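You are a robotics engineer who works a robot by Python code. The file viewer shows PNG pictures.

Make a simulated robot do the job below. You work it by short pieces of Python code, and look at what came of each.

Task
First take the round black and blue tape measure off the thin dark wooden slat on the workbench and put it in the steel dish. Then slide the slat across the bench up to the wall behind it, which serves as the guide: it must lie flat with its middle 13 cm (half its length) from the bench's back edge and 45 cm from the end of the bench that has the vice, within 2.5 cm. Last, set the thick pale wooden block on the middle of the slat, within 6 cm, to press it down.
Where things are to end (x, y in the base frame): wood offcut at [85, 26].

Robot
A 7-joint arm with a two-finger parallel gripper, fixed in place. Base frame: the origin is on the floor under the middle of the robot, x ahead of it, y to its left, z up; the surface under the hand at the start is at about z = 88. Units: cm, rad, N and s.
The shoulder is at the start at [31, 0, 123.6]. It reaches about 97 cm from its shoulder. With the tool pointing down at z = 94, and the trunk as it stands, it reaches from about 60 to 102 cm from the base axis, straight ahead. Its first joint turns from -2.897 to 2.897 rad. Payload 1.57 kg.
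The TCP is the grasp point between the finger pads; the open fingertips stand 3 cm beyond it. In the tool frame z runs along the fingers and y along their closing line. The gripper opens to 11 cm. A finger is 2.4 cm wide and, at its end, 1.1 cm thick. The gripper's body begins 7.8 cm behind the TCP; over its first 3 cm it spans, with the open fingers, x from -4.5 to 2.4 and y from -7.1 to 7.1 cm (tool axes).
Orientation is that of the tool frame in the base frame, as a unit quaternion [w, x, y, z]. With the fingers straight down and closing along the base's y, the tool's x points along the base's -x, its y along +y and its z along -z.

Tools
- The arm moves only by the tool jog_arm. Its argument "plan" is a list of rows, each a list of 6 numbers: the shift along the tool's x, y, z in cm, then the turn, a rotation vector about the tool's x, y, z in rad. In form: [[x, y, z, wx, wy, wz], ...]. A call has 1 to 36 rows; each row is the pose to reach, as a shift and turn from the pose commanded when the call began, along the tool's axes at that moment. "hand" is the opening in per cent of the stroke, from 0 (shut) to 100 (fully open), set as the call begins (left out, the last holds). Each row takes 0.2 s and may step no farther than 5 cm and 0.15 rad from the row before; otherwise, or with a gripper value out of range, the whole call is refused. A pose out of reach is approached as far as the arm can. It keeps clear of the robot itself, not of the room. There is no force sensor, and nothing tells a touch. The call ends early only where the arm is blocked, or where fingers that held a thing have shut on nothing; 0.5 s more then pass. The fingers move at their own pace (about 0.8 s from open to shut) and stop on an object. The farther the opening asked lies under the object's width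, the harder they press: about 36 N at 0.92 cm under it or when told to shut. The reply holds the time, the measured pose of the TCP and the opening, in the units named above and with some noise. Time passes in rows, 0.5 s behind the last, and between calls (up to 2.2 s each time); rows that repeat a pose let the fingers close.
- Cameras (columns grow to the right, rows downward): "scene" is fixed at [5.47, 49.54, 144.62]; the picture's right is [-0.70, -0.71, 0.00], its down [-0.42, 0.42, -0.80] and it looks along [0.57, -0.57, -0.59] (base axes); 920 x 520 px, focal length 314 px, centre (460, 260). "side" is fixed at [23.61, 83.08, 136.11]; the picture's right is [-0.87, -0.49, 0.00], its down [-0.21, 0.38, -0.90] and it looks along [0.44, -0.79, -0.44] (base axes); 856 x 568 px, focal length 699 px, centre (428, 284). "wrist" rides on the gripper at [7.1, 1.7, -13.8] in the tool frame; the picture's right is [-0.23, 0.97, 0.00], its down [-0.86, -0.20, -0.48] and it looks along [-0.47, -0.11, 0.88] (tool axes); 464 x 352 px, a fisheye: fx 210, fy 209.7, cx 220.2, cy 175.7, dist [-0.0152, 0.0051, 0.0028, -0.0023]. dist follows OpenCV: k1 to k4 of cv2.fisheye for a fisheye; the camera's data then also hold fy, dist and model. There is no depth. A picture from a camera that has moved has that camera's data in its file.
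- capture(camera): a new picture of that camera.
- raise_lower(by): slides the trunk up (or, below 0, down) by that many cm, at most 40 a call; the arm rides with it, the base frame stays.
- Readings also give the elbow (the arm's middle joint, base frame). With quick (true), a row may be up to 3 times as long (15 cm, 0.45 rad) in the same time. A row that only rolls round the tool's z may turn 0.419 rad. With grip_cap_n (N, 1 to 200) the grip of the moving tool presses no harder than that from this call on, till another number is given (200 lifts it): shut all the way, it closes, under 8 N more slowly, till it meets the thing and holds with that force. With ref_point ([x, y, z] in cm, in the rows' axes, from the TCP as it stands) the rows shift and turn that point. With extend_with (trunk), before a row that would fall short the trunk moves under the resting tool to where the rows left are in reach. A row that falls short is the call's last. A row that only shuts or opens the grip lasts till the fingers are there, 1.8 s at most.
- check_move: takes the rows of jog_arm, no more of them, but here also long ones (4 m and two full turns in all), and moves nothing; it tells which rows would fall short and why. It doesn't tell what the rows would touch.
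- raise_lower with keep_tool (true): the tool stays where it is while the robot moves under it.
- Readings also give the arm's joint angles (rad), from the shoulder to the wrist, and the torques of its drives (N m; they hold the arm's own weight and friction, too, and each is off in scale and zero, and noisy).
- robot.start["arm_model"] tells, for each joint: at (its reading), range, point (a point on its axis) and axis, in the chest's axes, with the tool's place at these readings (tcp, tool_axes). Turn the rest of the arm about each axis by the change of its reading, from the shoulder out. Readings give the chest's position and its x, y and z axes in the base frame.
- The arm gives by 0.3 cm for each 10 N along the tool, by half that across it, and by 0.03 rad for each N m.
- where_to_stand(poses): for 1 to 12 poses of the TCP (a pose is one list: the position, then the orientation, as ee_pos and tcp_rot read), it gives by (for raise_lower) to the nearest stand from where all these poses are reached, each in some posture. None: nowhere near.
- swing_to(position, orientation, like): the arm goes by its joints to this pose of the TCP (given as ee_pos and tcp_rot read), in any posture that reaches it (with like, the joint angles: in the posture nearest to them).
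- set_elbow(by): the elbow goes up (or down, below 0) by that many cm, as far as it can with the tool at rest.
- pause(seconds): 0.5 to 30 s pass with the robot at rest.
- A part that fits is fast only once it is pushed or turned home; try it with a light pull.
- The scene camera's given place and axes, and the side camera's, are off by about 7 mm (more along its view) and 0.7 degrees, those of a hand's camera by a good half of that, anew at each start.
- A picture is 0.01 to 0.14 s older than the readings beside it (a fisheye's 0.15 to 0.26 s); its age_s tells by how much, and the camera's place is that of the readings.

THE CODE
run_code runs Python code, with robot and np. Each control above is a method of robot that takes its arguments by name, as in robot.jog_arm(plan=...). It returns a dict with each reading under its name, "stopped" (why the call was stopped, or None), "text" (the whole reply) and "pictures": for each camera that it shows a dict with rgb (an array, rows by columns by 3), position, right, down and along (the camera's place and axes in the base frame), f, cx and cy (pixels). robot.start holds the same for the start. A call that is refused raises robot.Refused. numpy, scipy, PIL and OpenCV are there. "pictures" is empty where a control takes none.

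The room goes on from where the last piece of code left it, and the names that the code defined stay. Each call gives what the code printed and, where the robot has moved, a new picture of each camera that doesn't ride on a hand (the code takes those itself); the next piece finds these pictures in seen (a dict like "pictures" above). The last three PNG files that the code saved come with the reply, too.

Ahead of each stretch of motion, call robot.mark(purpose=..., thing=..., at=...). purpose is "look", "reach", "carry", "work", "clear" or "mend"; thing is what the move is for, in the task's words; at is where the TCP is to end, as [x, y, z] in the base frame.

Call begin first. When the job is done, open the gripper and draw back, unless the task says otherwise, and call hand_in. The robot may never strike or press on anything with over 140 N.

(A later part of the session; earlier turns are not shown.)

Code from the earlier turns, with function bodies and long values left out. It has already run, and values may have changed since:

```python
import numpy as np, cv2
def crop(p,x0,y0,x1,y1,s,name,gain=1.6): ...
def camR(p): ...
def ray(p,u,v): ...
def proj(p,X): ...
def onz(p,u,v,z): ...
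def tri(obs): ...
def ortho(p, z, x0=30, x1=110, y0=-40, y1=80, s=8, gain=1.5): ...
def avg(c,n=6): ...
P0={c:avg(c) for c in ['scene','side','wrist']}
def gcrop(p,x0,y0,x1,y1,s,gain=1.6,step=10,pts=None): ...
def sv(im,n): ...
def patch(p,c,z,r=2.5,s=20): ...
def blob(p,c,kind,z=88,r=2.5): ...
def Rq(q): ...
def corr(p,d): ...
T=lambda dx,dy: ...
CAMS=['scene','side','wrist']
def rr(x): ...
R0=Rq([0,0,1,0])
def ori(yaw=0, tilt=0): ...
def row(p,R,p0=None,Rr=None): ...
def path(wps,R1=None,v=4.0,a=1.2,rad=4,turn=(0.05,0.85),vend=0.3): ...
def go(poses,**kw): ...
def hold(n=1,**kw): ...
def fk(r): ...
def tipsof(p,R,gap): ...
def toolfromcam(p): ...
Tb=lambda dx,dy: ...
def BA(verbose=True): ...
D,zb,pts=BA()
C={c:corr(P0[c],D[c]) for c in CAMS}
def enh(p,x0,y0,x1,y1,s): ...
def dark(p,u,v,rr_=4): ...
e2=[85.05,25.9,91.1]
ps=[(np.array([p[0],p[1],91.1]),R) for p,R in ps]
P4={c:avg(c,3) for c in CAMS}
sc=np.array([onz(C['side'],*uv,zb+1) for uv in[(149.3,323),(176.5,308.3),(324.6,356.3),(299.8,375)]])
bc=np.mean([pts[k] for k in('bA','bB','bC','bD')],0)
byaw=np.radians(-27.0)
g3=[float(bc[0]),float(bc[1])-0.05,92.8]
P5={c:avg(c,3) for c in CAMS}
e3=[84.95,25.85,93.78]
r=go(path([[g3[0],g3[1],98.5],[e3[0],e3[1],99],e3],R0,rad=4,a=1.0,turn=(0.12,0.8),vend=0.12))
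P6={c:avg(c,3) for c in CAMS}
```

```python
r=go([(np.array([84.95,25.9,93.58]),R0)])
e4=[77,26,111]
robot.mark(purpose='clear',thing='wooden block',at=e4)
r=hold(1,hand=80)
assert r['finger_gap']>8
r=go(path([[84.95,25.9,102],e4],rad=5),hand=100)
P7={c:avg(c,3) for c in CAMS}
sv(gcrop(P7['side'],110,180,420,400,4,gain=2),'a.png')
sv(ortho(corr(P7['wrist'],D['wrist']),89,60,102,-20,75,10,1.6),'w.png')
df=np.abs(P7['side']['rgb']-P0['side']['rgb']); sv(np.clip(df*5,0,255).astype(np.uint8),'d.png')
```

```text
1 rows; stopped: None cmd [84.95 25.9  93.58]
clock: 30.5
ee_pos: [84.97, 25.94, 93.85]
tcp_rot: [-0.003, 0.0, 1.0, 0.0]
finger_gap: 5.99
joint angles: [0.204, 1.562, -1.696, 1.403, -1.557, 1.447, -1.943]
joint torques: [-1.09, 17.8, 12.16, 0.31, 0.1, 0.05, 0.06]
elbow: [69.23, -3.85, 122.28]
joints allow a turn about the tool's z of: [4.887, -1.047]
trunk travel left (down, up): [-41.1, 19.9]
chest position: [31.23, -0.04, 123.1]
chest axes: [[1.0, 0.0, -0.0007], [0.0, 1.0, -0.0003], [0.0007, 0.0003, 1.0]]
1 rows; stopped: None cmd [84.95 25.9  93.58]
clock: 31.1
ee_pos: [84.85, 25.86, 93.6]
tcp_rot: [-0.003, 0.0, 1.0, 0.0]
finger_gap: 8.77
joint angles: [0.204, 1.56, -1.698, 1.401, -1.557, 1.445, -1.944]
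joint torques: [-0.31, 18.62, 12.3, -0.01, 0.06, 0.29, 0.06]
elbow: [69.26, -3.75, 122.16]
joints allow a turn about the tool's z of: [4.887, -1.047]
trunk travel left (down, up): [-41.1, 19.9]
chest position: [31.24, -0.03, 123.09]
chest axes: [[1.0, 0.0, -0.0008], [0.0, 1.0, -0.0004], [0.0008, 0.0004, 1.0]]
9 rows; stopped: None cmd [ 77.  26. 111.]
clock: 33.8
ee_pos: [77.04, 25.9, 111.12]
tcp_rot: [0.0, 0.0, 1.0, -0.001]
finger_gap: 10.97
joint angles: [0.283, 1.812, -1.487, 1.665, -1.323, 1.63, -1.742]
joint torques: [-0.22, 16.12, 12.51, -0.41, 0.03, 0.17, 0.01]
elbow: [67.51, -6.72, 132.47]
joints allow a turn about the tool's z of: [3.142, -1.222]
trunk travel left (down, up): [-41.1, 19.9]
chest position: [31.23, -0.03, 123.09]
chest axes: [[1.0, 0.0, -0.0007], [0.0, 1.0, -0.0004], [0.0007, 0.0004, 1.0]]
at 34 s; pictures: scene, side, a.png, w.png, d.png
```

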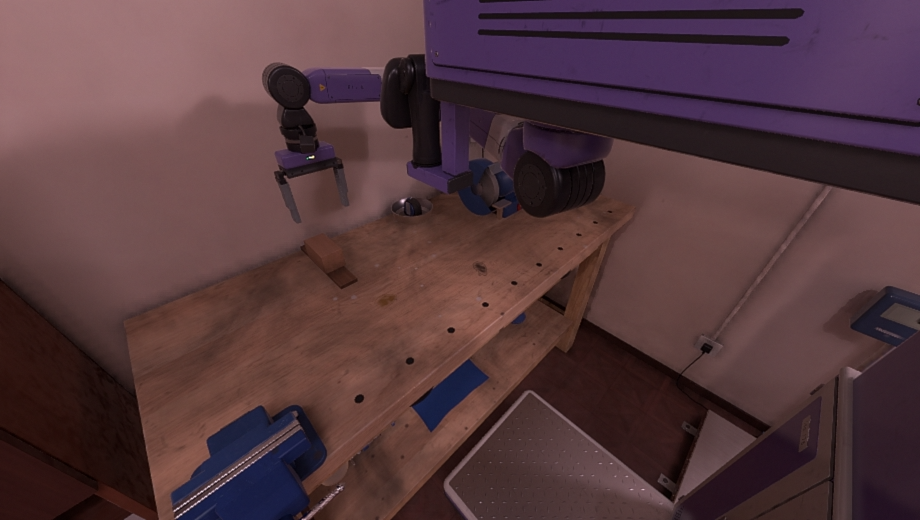

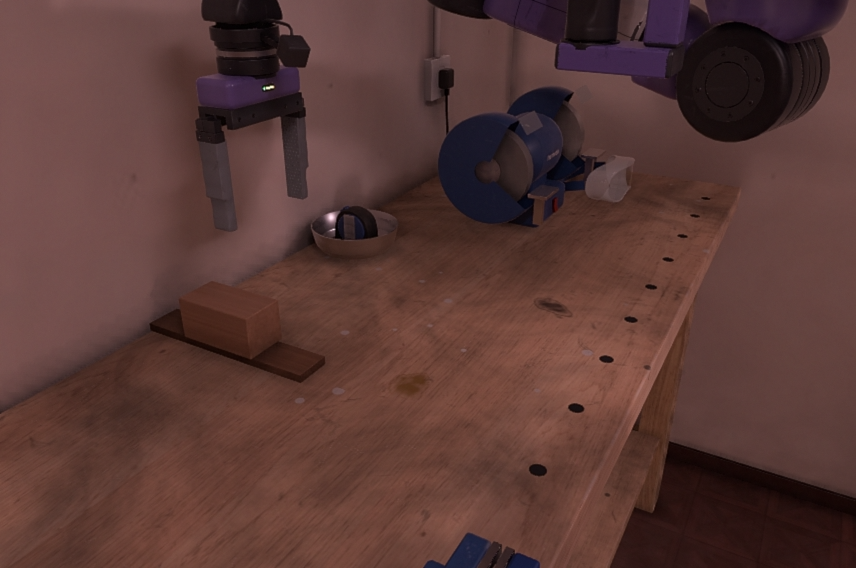

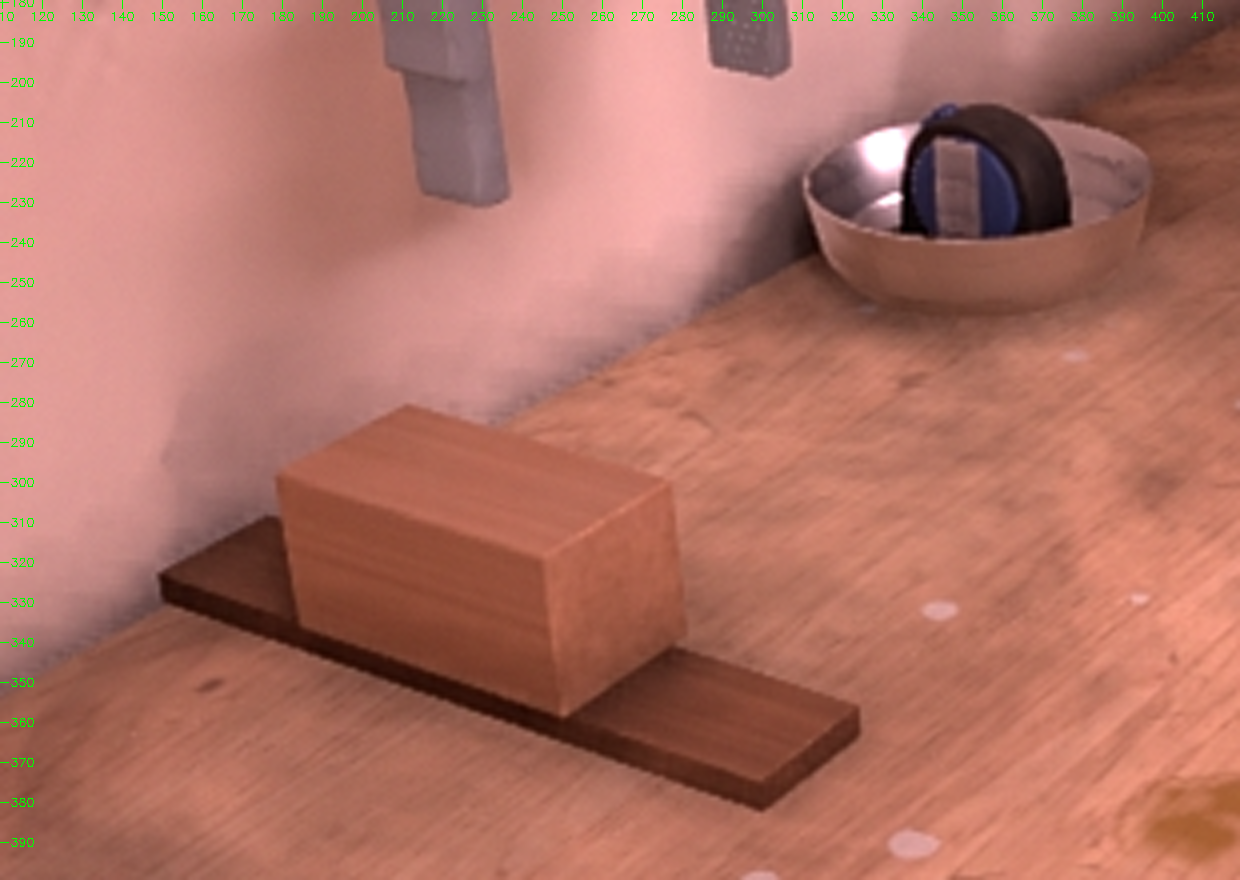

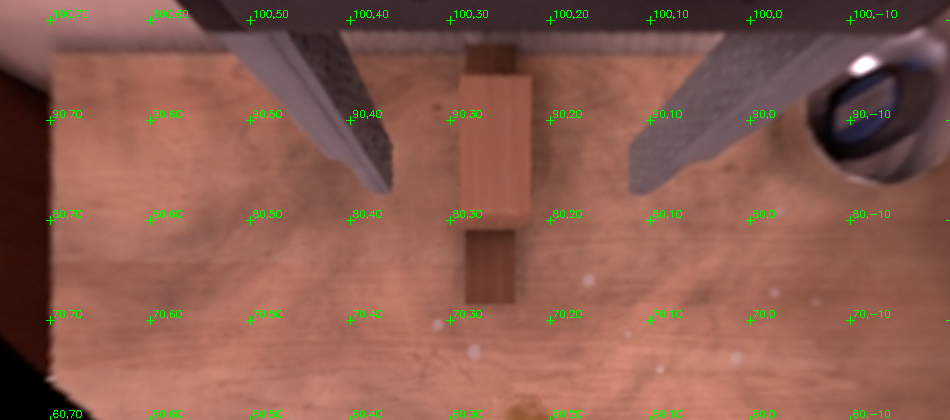

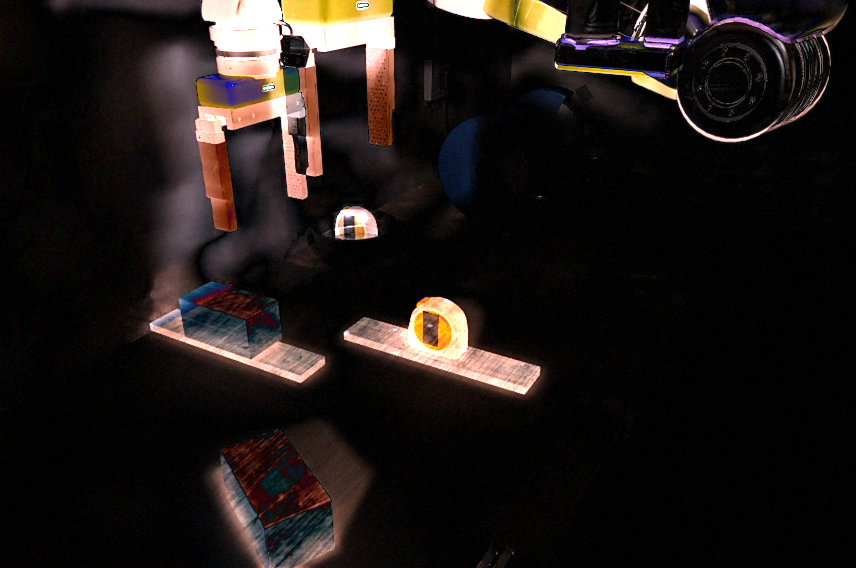

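Request:
hand_in()

```text
Handed in.
```

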